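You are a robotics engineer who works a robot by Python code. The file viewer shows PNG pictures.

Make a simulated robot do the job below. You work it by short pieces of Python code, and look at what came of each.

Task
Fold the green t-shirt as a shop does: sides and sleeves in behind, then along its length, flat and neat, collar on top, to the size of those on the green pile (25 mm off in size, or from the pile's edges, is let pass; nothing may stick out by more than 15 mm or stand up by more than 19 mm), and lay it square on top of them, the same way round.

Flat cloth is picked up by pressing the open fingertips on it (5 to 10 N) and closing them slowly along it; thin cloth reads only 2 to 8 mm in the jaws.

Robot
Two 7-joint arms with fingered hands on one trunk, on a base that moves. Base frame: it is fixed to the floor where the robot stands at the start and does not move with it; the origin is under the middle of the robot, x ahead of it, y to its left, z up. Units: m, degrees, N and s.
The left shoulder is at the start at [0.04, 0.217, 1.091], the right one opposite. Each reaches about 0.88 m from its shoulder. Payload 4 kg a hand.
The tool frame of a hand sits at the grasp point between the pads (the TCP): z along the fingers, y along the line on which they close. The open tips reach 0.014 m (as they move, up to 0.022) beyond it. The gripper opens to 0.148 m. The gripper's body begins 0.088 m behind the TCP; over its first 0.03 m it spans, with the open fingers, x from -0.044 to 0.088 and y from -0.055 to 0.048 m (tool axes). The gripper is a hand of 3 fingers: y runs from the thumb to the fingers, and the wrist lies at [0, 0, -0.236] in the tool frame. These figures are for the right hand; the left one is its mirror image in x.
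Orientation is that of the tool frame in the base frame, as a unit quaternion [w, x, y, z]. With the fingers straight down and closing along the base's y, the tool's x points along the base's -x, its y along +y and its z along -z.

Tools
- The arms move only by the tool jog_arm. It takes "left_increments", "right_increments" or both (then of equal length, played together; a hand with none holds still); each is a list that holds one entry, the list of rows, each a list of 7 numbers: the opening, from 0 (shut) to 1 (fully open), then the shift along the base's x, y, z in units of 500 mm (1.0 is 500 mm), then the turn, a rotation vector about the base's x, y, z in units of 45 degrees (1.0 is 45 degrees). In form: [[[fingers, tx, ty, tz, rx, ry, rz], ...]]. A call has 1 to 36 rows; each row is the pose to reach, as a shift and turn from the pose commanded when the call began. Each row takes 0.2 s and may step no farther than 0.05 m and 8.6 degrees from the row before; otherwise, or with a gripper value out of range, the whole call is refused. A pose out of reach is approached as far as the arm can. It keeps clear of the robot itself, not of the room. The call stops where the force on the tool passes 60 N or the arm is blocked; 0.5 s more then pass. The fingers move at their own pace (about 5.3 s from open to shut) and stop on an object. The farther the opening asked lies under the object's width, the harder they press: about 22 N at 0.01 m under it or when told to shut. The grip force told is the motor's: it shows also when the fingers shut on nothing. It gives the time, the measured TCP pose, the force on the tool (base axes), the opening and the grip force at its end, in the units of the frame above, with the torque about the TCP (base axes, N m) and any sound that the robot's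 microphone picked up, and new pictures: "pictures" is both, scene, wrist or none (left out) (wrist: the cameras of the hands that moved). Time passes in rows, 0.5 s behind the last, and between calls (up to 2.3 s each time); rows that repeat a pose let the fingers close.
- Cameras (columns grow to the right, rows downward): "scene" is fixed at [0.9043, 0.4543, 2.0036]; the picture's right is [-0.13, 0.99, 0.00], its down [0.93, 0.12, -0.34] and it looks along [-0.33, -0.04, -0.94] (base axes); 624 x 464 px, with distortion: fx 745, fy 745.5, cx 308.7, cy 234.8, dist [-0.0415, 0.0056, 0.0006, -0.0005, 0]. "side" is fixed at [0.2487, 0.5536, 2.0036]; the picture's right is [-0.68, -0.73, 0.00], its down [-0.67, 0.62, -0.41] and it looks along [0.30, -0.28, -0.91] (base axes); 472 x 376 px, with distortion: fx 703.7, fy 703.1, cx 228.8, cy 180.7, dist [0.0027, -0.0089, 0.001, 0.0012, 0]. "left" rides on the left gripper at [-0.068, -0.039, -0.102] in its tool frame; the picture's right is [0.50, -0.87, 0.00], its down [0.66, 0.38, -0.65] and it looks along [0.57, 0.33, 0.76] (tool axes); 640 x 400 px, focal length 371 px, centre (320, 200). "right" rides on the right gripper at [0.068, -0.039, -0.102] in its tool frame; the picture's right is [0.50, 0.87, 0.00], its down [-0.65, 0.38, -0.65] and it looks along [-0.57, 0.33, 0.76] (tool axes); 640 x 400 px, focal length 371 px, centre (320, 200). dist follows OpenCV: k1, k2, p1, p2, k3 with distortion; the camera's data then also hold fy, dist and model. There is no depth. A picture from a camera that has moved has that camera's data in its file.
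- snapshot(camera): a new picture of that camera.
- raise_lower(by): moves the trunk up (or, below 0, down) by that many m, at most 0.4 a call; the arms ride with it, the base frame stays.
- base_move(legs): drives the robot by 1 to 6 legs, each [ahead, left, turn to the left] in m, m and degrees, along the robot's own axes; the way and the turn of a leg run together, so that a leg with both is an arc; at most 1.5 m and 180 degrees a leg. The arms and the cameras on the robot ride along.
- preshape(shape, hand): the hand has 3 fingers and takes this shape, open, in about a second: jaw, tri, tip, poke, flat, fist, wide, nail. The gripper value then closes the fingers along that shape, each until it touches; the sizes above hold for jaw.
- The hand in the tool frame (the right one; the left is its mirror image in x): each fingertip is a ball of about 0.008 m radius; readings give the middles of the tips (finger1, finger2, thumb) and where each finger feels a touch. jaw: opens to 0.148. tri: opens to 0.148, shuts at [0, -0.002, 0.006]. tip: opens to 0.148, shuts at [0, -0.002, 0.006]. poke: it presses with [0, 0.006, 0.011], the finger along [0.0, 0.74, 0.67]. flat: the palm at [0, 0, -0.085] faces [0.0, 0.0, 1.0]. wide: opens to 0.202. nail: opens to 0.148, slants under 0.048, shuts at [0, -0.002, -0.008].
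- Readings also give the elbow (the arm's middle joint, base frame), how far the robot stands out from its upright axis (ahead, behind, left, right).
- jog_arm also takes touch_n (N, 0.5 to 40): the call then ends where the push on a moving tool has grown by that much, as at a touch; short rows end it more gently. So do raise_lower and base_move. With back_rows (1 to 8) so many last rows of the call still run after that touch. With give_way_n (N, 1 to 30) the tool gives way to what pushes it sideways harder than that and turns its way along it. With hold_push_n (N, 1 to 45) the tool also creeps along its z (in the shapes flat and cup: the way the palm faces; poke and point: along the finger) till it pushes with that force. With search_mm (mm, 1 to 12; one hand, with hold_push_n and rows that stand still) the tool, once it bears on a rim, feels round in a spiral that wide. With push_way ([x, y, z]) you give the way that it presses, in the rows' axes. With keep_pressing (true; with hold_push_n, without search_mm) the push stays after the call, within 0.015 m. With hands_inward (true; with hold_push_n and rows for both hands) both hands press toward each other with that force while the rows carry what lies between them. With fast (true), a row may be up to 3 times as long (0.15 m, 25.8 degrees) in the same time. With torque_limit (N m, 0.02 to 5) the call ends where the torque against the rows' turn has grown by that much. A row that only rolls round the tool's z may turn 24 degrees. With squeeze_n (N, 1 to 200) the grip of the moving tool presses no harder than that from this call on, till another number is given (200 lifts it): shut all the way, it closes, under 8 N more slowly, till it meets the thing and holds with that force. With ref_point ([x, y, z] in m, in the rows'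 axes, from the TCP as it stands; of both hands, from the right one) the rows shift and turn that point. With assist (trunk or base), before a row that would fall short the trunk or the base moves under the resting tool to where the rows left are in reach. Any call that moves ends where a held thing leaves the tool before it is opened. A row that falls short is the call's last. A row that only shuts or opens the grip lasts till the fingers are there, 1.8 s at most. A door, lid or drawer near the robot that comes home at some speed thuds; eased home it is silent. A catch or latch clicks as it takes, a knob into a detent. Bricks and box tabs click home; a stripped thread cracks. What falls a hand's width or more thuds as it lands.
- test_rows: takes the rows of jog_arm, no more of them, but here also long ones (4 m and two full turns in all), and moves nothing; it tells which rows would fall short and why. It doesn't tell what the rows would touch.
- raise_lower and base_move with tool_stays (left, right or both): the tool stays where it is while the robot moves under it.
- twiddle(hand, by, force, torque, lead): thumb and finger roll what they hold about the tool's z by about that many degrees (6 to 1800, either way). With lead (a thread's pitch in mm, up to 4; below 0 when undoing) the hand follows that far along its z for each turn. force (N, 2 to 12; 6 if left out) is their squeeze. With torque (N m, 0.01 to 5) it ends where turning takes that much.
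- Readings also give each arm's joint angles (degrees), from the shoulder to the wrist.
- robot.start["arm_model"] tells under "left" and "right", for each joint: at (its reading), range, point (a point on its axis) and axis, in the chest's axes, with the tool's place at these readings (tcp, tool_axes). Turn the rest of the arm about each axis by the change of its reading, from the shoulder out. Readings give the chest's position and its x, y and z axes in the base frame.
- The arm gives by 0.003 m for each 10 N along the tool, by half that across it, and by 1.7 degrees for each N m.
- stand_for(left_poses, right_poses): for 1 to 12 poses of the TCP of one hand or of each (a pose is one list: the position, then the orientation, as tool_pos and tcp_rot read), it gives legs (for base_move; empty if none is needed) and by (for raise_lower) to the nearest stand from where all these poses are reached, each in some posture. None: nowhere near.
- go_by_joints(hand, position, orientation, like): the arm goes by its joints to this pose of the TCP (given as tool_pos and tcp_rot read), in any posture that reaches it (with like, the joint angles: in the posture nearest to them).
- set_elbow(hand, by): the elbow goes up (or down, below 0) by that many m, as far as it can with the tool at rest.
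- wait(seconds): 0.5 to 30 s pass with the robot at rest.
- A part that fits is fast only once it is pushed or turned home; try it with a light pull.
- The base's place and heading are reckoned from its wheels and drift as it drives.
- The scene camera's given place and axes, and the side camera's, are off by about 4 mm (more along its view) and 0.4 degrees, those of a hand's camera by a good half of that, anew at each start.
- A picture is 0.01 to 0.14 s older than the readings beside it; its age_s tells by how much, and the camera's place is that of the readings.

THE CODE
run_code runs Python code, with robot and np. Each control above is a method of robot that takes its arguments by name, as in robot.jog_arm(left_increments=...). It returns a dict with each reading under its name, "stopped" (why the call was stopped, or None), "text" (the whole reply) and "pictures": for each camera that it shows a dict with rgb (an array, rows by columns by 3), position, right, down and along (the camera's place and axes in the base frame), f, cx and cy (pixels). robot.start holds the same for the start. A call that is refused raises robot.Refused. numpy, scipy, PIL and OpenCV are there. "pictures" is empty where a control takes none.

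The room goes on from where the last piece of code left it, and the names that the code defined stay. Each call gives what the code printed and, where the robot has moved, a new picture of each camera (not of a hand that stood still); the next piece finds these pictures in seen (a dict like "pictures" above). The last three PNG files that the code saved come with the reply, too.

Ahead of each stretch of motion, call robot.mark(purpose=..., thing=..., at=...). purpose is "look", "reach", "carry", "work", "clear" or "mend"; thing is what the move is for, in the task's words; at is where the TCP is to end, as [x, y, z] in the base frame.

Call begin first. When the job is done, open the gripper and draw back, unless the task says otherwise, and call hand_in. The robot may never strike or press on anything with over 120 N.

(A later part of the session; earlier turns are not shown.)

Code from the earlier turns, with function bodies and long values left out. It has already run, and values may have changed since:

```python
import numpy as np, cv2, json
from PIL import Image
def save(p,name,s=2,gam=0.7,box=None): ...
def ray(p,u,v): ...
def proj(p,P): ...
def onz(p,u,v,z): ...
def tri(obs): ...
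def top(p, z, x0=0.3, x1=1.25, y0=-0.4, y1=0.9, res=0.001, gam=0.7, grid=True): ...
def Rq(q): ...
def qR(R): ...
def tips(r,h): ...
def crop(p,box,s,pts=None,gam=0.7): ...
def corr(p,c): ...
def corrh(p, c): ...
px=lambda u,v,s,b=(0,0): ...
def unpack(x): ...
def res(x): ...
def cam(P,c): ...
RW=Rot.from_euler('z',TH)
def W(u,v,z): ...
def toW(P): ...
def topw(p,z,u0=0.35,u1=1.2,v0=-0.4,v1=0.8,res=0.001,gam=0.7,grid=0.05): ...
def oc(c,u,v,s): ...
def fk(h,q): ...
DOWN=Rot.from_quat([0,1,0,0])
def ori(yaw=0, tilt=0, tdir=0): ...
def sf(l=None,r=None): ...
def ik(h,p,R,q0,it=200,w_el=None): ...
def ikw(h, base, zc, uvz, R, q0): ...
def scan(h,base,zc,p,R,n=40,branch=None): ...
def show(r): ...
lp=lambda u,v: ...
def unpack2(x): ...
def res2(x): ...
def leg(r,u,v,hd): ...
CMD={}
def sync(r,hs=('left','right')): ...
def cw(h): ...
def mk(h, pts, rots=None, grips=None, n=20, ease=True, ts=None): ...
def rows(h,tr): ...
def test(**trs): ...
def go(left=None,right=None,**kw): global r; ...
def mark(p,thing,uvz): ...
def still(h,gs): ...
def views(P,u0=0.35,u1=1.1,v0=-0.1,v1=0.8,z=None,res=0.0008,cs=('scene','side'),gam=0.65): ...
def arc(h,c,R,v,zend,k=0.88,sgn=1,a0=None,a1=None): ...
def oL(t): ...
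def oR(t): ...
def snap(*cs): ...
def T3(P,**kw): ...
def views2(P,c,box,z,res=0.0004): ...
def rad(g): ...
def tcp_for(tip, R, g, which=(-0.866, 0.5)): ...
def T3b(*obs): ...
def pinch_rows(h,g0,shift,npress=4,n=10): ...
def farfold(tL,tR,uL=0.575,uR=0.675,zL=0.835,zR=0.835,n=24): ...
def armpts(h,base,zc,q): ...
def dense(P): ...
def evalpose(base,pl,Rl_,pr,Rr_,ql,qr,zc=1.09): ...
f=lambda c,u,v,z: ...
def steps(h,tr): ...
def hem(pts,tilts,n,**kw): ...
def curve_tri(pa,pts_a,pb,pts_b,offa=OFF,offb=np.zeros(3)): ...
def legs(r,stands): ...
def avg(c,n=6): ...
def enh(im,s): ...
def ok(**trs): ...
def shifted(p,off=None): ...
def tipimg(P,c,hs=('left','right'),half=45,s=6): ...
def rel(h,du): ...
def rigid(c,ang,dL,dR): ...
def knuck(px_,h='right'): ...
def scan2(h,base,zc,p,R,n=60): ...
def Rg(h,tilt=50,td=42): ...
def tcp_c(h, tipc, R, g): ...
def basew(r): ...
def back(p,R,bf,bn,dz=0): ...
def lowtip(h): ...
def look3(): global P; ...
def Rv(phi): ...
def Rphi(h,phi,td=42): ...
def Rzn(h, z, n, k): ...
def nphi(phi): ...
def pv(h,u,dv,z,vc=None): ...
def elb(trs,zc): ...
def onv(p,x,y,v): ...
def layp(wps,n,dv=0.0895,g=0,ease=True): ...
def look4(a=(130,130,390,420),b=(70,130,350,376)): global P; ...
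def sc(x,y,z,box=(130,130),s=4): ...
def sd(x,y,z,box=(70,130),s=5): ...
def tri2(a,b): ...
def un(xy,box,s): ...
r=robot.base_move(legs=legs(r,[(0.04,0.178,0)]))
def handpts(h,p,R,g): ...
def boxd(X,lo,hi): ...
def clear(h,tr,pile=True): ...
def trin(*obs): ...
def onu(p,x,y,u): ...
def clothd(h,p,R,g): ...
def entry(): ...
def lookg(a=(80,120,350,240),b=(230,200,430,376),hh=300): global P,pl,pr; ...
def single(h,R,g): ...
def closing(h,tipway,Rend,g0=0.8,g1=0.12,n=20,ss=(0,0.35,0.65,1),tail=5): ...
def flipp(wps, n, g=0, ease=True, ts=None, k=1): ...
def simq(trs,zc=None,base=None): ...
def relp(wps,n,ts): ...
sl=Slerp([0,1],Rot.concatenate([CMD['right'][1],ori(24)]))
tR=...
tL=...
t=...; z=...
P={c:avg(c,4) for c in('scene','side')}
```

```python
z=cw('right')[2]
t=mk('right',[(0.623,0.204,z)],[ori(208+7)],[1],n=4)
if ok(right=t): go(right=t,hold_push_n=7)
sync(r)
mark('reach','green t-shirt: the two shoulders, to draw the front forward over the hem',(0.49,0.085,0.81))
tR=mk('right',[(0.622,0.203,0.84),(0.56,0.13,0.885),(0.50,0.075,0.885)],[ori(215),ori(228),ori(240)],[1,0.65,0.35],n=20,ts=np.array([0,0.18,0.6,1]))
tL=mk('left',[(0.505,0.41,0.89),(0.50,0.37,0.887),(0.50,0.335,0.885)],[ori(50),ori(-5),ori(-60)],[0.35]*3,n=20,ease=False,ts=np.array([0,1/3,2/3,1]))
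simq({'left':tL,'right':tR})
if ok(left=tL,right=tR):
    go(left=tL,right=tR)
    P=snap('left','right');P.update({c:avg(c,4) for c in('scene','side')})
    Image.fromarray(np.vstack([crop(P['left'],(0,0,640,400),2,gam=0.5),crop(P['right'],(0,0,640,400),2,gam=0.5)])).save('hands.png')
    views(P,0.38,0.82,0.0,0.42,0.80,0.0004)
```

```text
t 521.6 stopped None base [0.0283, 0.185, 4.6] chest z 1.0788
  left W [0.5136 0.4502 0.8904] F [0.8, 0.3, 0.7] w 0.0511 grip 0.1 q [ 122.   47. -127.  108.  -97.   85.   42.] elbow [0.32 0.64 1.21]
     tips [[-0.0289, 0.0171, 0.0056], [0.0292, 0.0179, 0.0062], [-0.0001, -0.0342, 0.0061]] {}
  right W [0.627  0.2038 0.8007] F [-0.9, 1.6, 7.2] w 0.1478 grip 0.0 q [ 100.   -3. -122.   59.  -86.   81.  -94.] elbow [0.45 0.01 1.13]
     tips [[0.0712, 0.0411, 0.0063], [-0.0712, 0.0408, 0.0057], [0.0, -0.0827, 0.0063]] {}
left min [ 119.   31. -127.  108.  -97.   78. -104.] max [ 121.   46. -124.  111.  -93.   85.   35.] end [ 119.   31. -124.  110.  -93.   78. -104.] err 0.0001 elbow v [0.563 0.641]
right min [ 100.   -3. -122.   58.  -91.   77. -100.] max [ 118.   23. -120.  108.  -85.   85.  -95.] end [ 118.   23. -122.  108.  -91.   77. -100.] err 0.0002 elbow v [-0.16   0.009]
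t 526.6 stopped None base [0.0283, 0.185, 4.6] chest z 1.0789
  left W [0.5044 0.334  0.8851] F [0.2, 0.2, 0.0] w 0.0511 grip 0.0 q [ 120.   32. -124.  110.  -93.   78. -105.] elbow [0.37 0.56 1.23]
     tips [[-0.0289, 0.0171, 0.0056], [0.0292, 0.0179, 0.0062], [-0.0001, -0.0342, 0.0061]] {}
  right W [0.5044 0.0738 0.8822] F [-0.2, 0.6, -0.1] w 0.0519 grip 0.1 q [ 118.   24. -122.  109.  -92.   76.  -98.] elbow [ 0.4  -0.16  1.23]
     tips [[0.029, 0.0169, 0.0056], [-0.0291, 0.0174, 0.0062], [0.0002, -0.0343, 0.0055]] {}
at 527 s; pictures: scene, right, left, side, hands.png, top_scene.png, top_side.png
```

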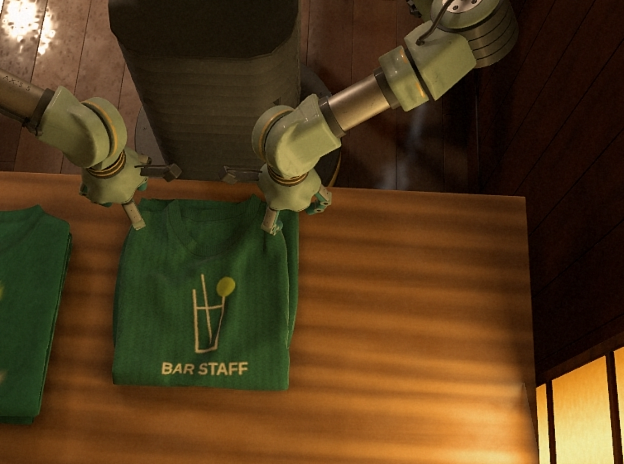

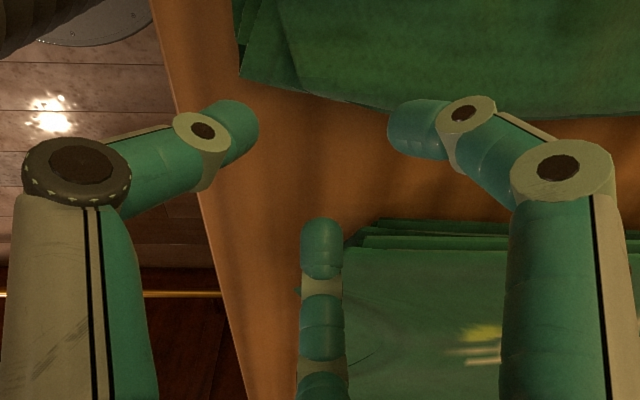

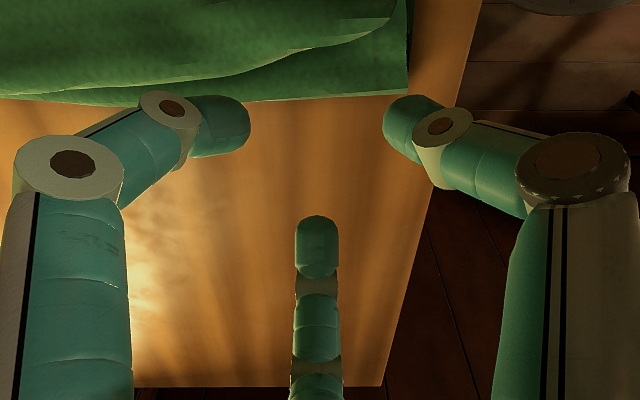

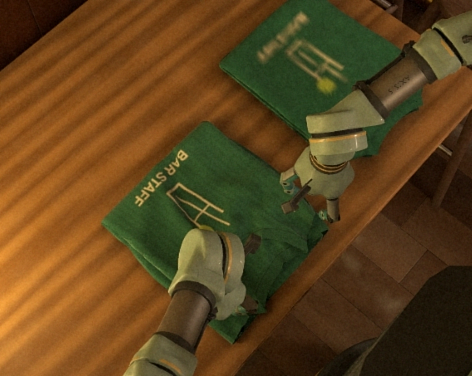

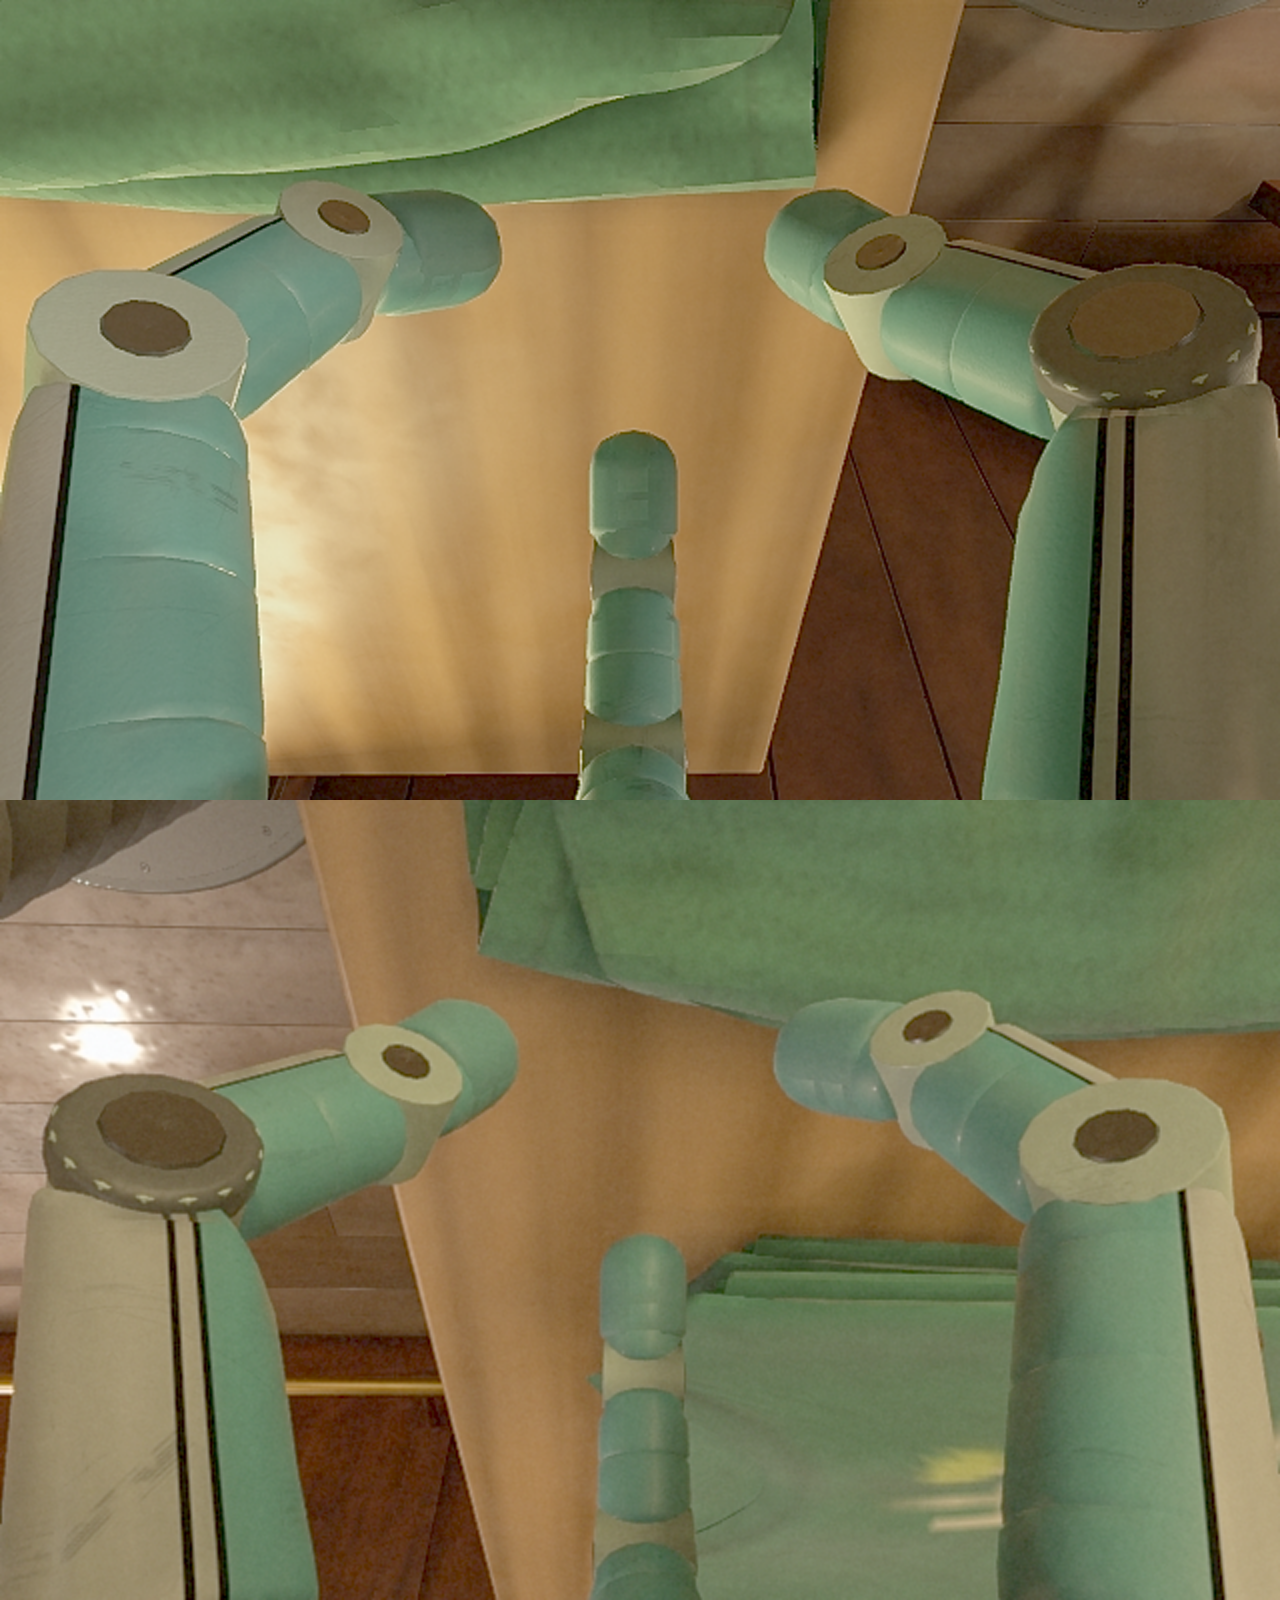

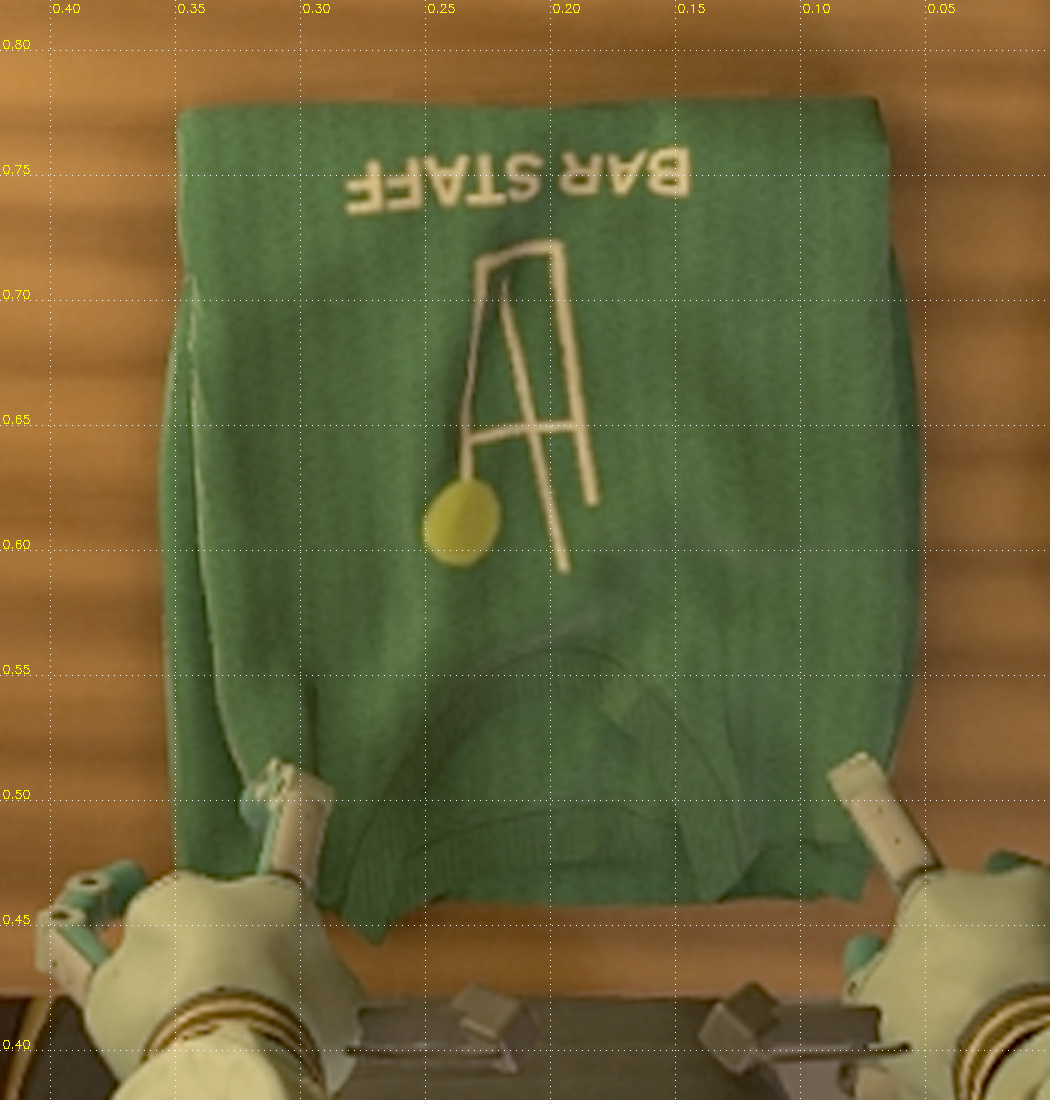

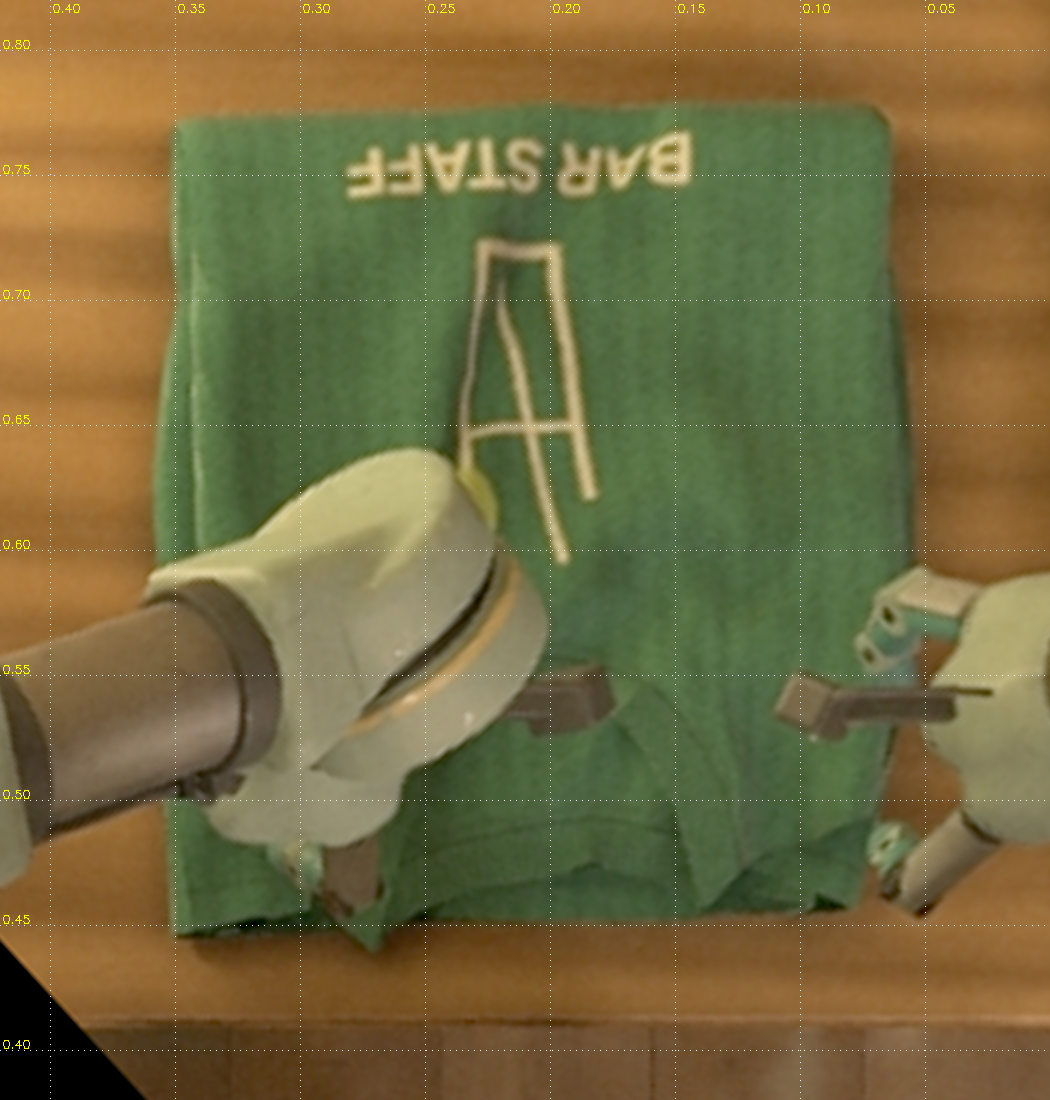

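```python
pl=shifted(P['left']);pr=shifted(P['right'])
def tv(c,x,y,u1=0.82,v1=0.42,res=0.0004,z=0.80):
    p=cam(P,c);return (p,tuple(proj(p,RW.apply([[u1-res*y,v1-res*x,z]]))[0]))
print('shoulder R',trin((pr,(302,91)),tv('side',868,820)),trin((pr,(302,91)),tv('scene',866,838)))
print('hem corner R',trin((pr,(240,75)),tv('side',858,908)),trin((pr,(240,75)),tv('scene',860,900)))
print('hem corner L',trin((pl,(407,92)),tv('side',174,935)))
for z in(0.80,0.81,0.82):
    print(z,'Ltube',[toW(onz(pl,x,y,z)).round(3)[:2].tolist() for x,y in[(397,0),(391,18),(370,33),(330,45),(290,54),(230,75),(150,85)]])
print('text',trin(tv('scene',690,148),tv('side',690,132)),trin(tv('scene',348,210),tv('side',348,196)),'glass',trin(tv('scene',565,572),tv('side',563,562)),trin(tv('scene',593,503),tv('side',591,497)),trin(tv('scene',482,262),tv('side',484,243)),trin(tv('scene',560,242),tv('side',557,248)))
Image.fromarray(np.vstack([crop(P['left'],(200,0,480,130),5,gam=0.5),crop(P['right'],(200,0,480,130),5,gam=0.5)])).save('hands.png')
Image.fromarray(crop(cam(P,'side'),(200,170,340,350),7,gam=0.5)).save('b.png')
```

```text
shoulder R (array([0.4912, 0.0746, 0.8085]), np.float64(0.0013)) (array([0.4921, 0.0784, 0.8196]), np.float64(0.0001))
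hem corner R (array([0.4581, 0.0737, 0.7907]), np.float64(0.0003)) (array([0.4586, 0.0753, 0.7953]), np.float64(0.0007))
hem corner L (array([0.4484, 0.3486, 0.7858]), np.float64(0.0007))
0.8 Ltube [[0.464, 0.298], [0.466, 0.306], [0.475, 0.312], [0.494, 0.318], [0.514, 0.322], [0.546, 0.333], [0.589, 0.338]]
0.81 Ltube [[0.466, 0.296], [0.467, 0.303], [0.476, 0.309], [0.494, 0.315], [0.513, 0.319], [0.543, 0.329], [0.584, 0.333]]
0.82 Ltube [[0.468, 0.294], [0.469, 0.301], [0.478, 0.306], [0.495, 0.311], [0.513, 0.315], [0.541, 0.325], [0.579, 0.329]]
text (array([0.7627, 0.1469, 0.8115]), np.float64(0.0007)) (array([0.7379, 0.2822, 0.81  ]), np.float64(0.0006)) glass (array([0.5934, 0.1958, 0.8069]), np.float64(0.0008)) (array([0.6201, 0.1841, 0.8041]), np.float64(0.0007)) (array([0.7179, 0.2294, 0.8138]), np.float64(0.0005)) (array([0.7225, 0.1956, 0.7954]), np.float64(0.0003))
at 527 s; pictures: hands.png, b.png
```

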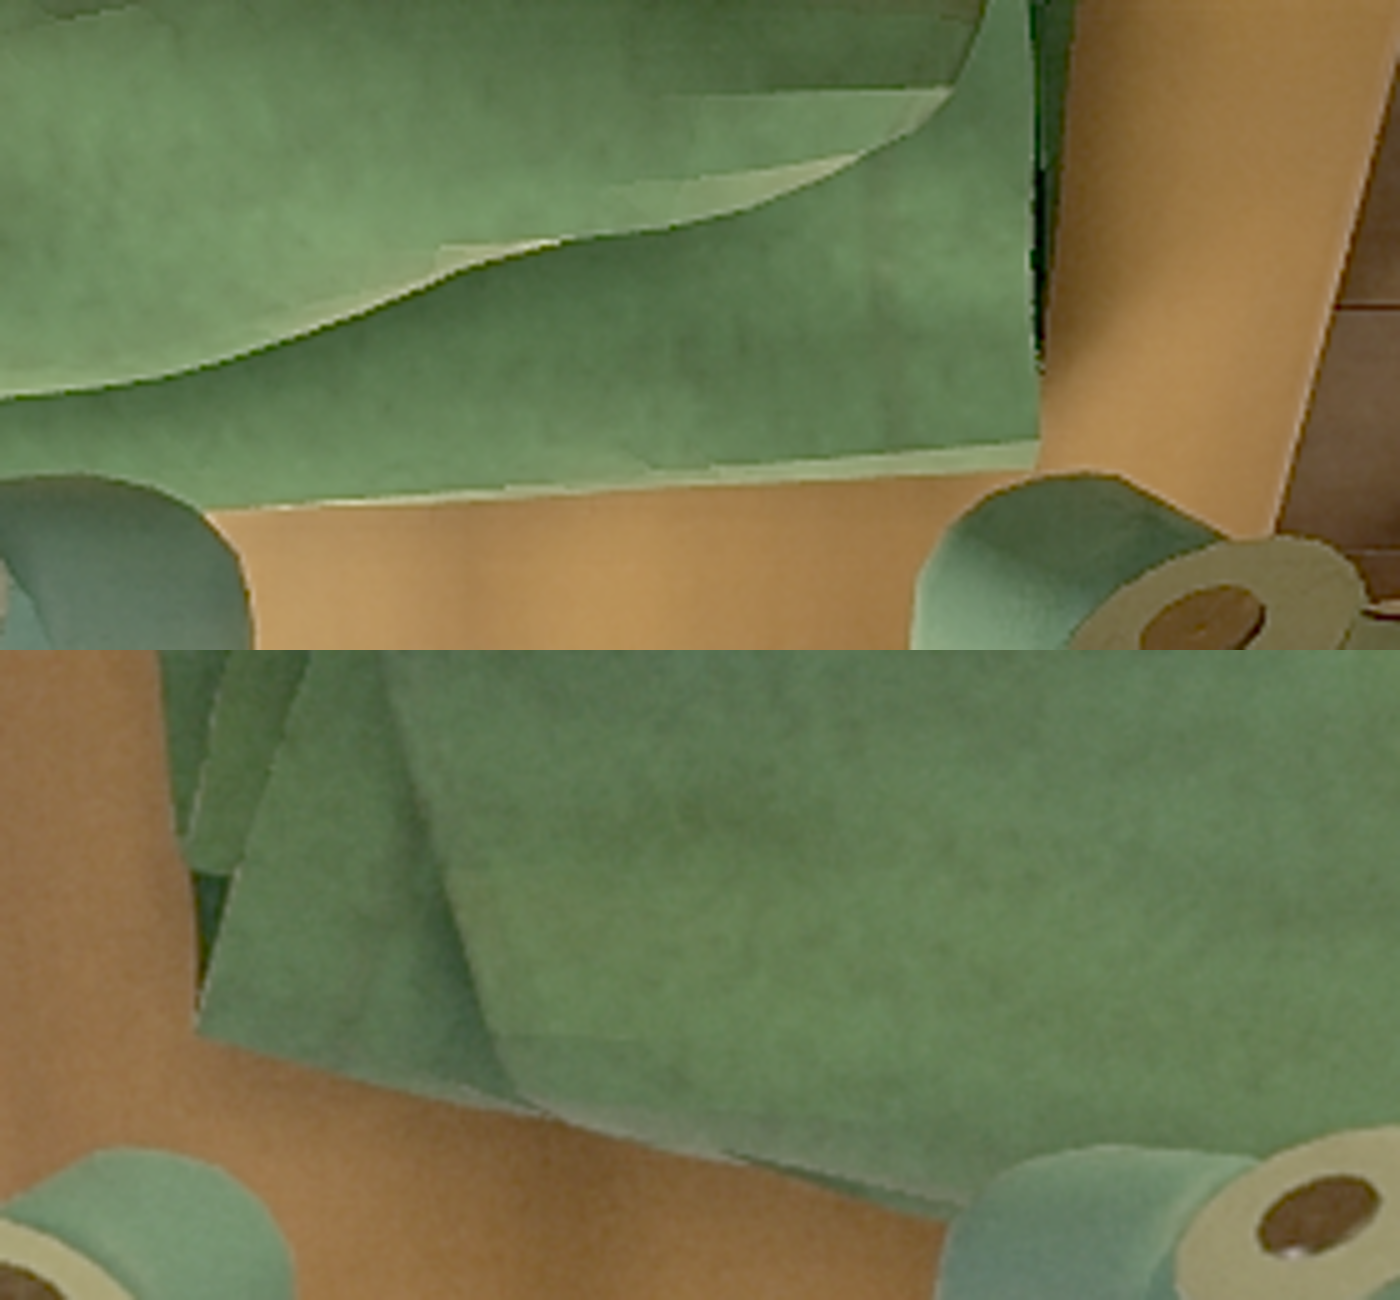

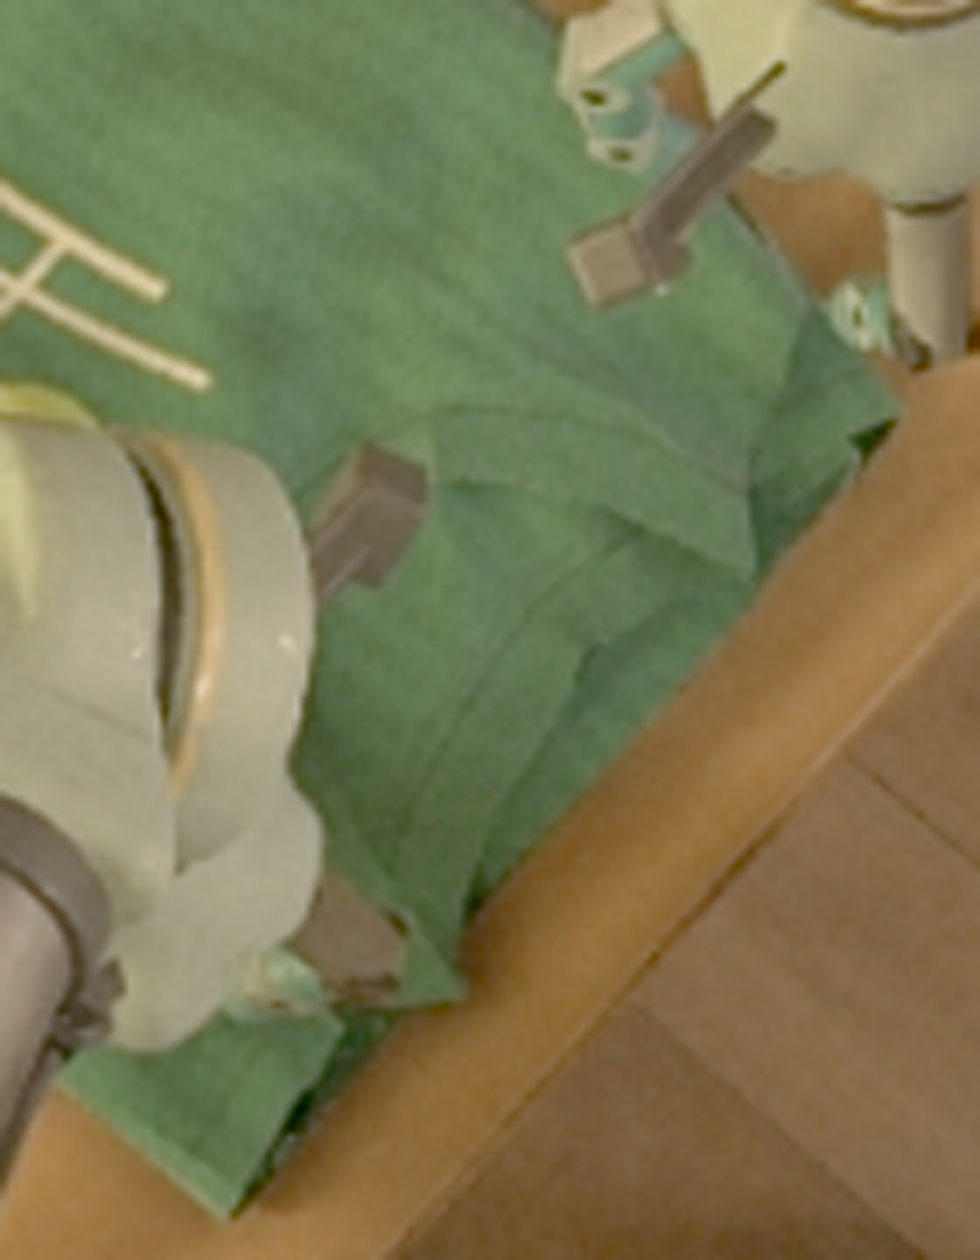

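```python
sync(r)
tL=mk('left',[(0.489,0.307,0.845),(0.489,0.306,0.8105)],[ori(-60)]*2,[0.24,0.24],n=12)
tR=mk('right',[(0.512,0.086,0.845),(0.512,0.086,0.8105)],[ori(240)]*2,[0.31,0.31],n=12)
if ok(left=tL,right=tR):
    go(left=tL,right=tR)
    P=snap('left','right','scene','side')
    Image.fromarray(np.vstack([crop(P['left'],(100,0,540,300),3,gam=0.5),crop(P['right'],(100,0,540,300),3,gam=0.5)])).save('hands.png')
```

```text
t 529.5 stopped None base [0.0283, 0.185, 4.6] chest z 1.0789
  left W [0.4928 0.3071 0.8107] F [0.4, -0.6, 1.8] w 0.0359 grip 0.0 q [ 111.   27. -125.  113. -101.   71.  -92.] elbow [0.41 0.54 1.18]
     tips [[-0.0217, 0.0129, 0.0065], [0.0221, 0.0135, 0.0066], [0.0, -0.0244, 0.0058]] {}
  right W [0.5155 0.0869 0.8103] F [0.1, 0.5, 1.0] w 0.0445 grip 0.0 q [ 109.   20. -124.  105.  -97.   71.  -94.] elbow [ 0.42 -0.14  1.18]
     tips [[0.0276, 0.0158, 0.0064], [-0.0263, 0.0147, 0.0058], [0.0001, -0.0316, 0.006]] {}
at 530 s; pictures: scene, right, left, side, hands.png
```

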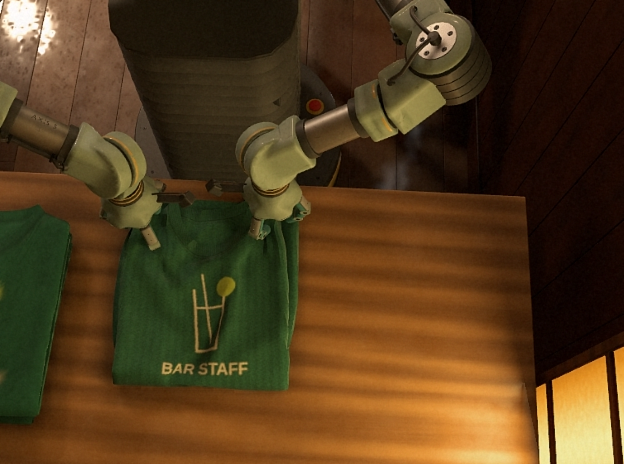

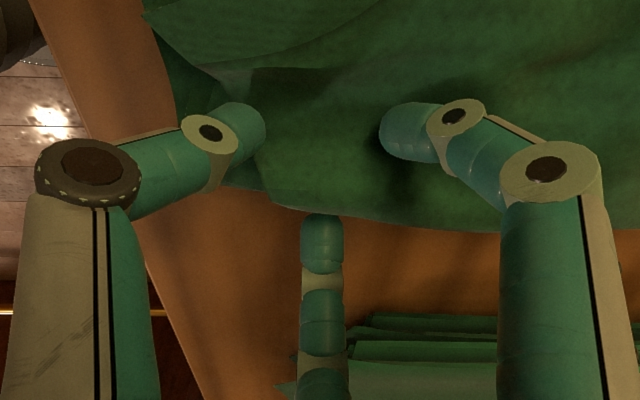

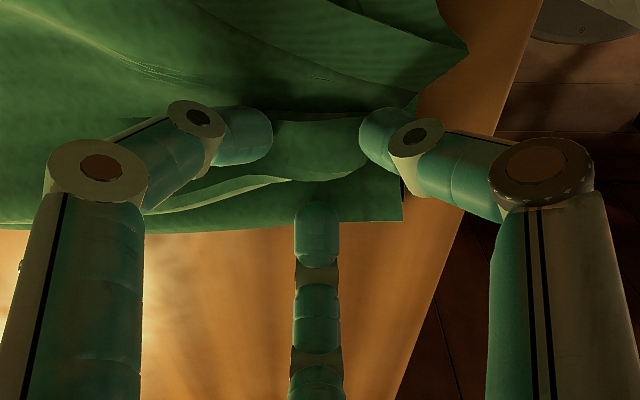

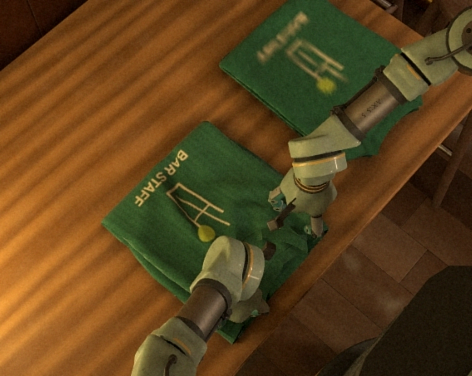

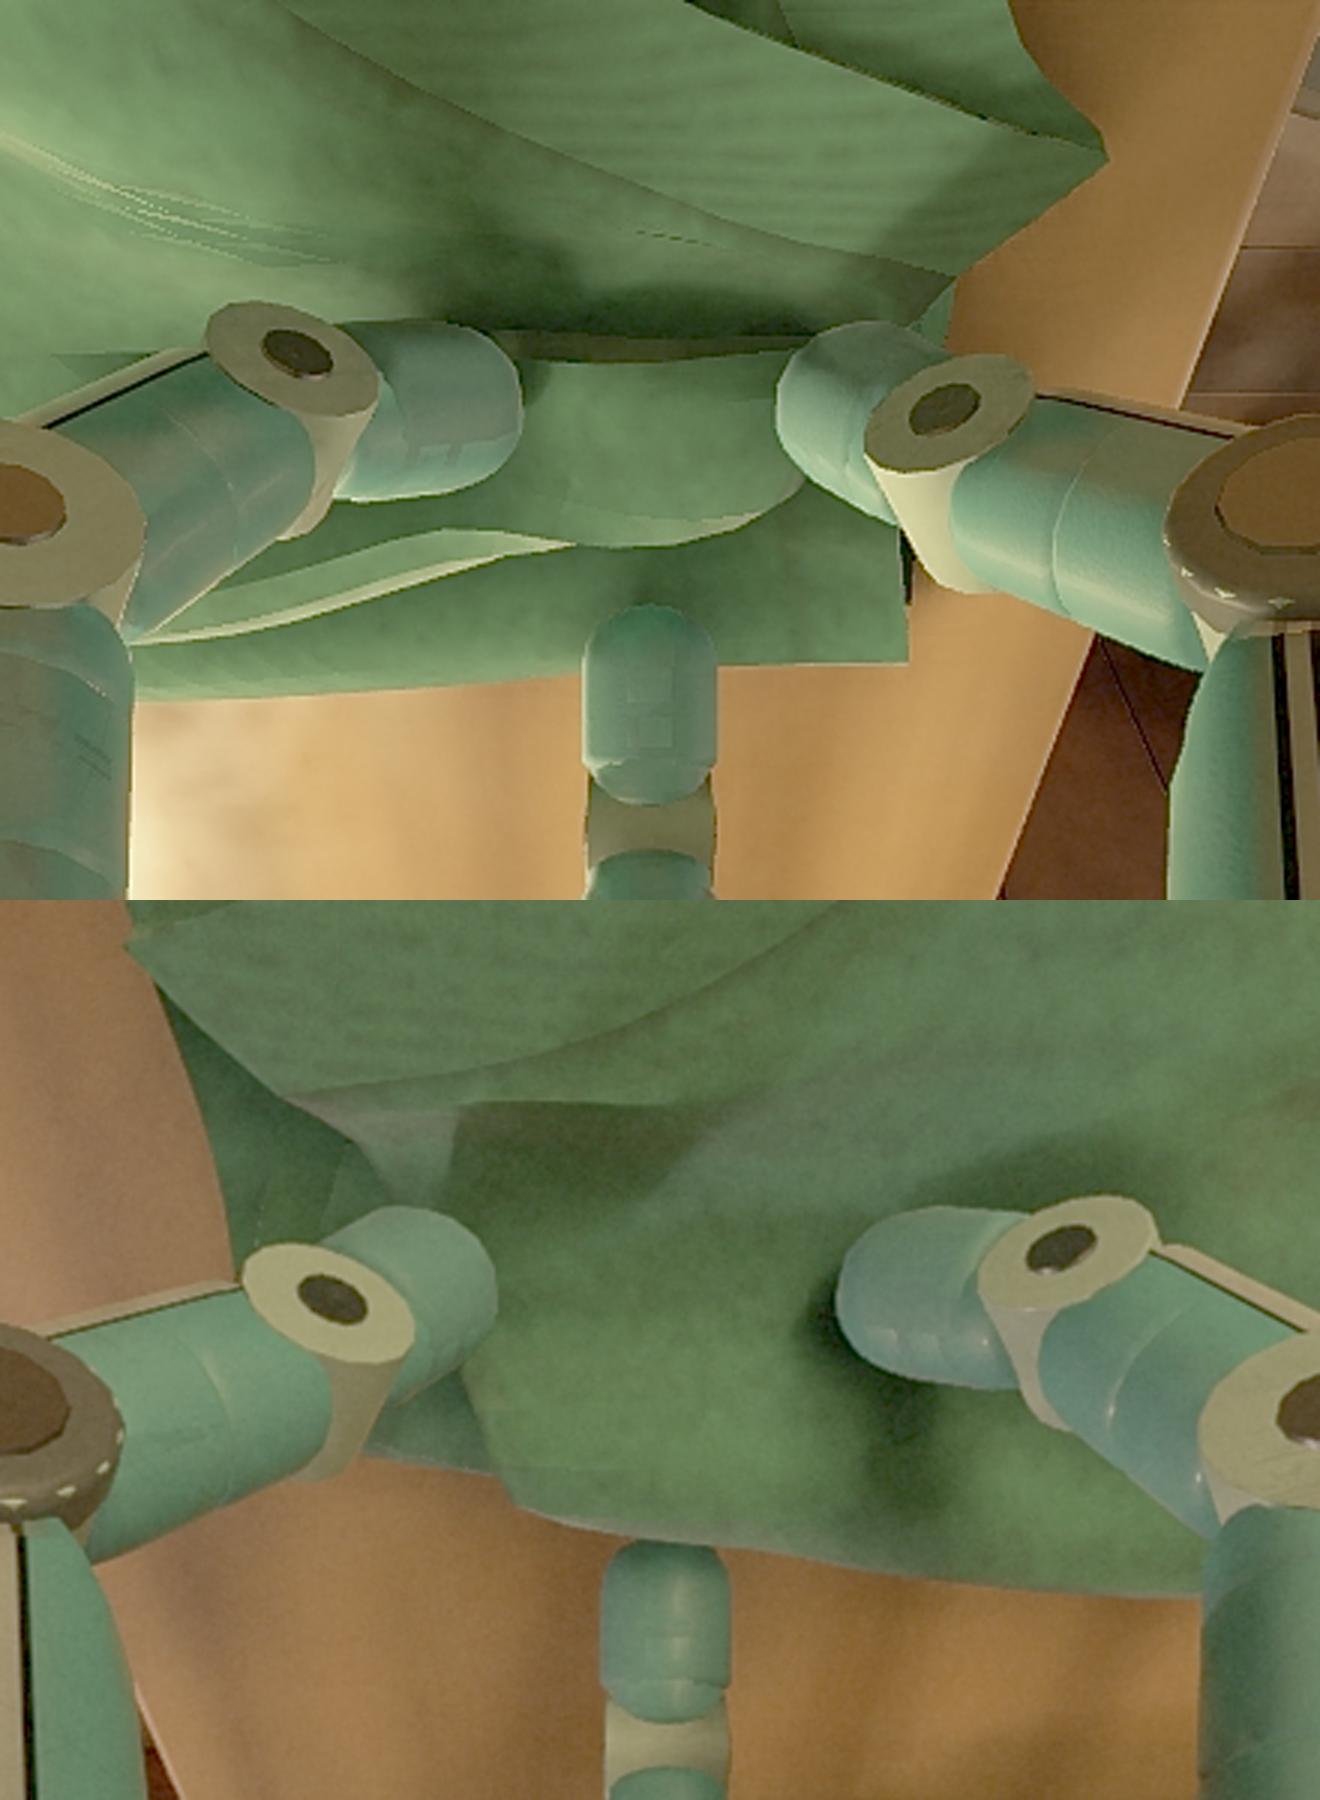

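```python
mark('work','green t-shirt: draw the front half forward to the length of the pile',(0.455,0.085,0.825))
def pin(h,dz,g0,n=12):
    c=cw(h);return [(c+[0,0,dz*min(1,(i+1)/3)],CMD[h][1],g0*(1-(i+1)/n)) for i in range(n)]+[(c+[0,0,dz],CMD[h][1],0)]*3
tL=pin('left',-0.0015,0.24);tR=pin('right',-0.001,0.31)
for t in(tL,tR):
    p=t[-1][0];t+=[(p+[0,0,0.005*k],t[-1][1],0) for k in range(1,5)]
if ok(left=tL,right=tR):
    go(left=tL,right=tR)
    P=snap('left','right','scene','side')
    Image.fromarray(np.vstack([crop(P['left'],(100,0,540,300),3,gam=0.5),crop(P['right'],(100,0,540,300),3,gam=0.5)])).save('hands.png')
    Image.fromarray(crop(cam(P,'side'),(200,170,340,350),7,gam=0.5)).save('b.png')
```

```text
t 534.6 stopped None base [0.0283, 0.185, 4.6] chest z 1.0789
  left W [0.4927 0.3067 0.8283] F [0.7, -0.4, -0.2] w 0.0137 grip 21.5 q [ 112.   28. -124.  113. -100.   73.  -93.] elbow [0.4  0.54 1.19]
     tips [[-0.0072, 0.0046, 0.0027], [0.0074, 0.0054, 0.0034], [-0.0001, -0.0087, 0.0031]] {}
  right W [0.5155 0.0867 0.8295] F [0.2, 0.2, -0.5] w 0.0175 grip 21.8 q [ 111.   21. -123.  105.  -96.   73.  -96.] elbow [ 0.42 -0.15  1.19]
     tips [[0.008, 0.0005, 0.0017], [-0.0085, 0.0058, 0.0025], [-0.0001, -0.0101, 0.0019]] {}
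at 535 s; pictures: scene, right, left, side, hands.png, b.png
```

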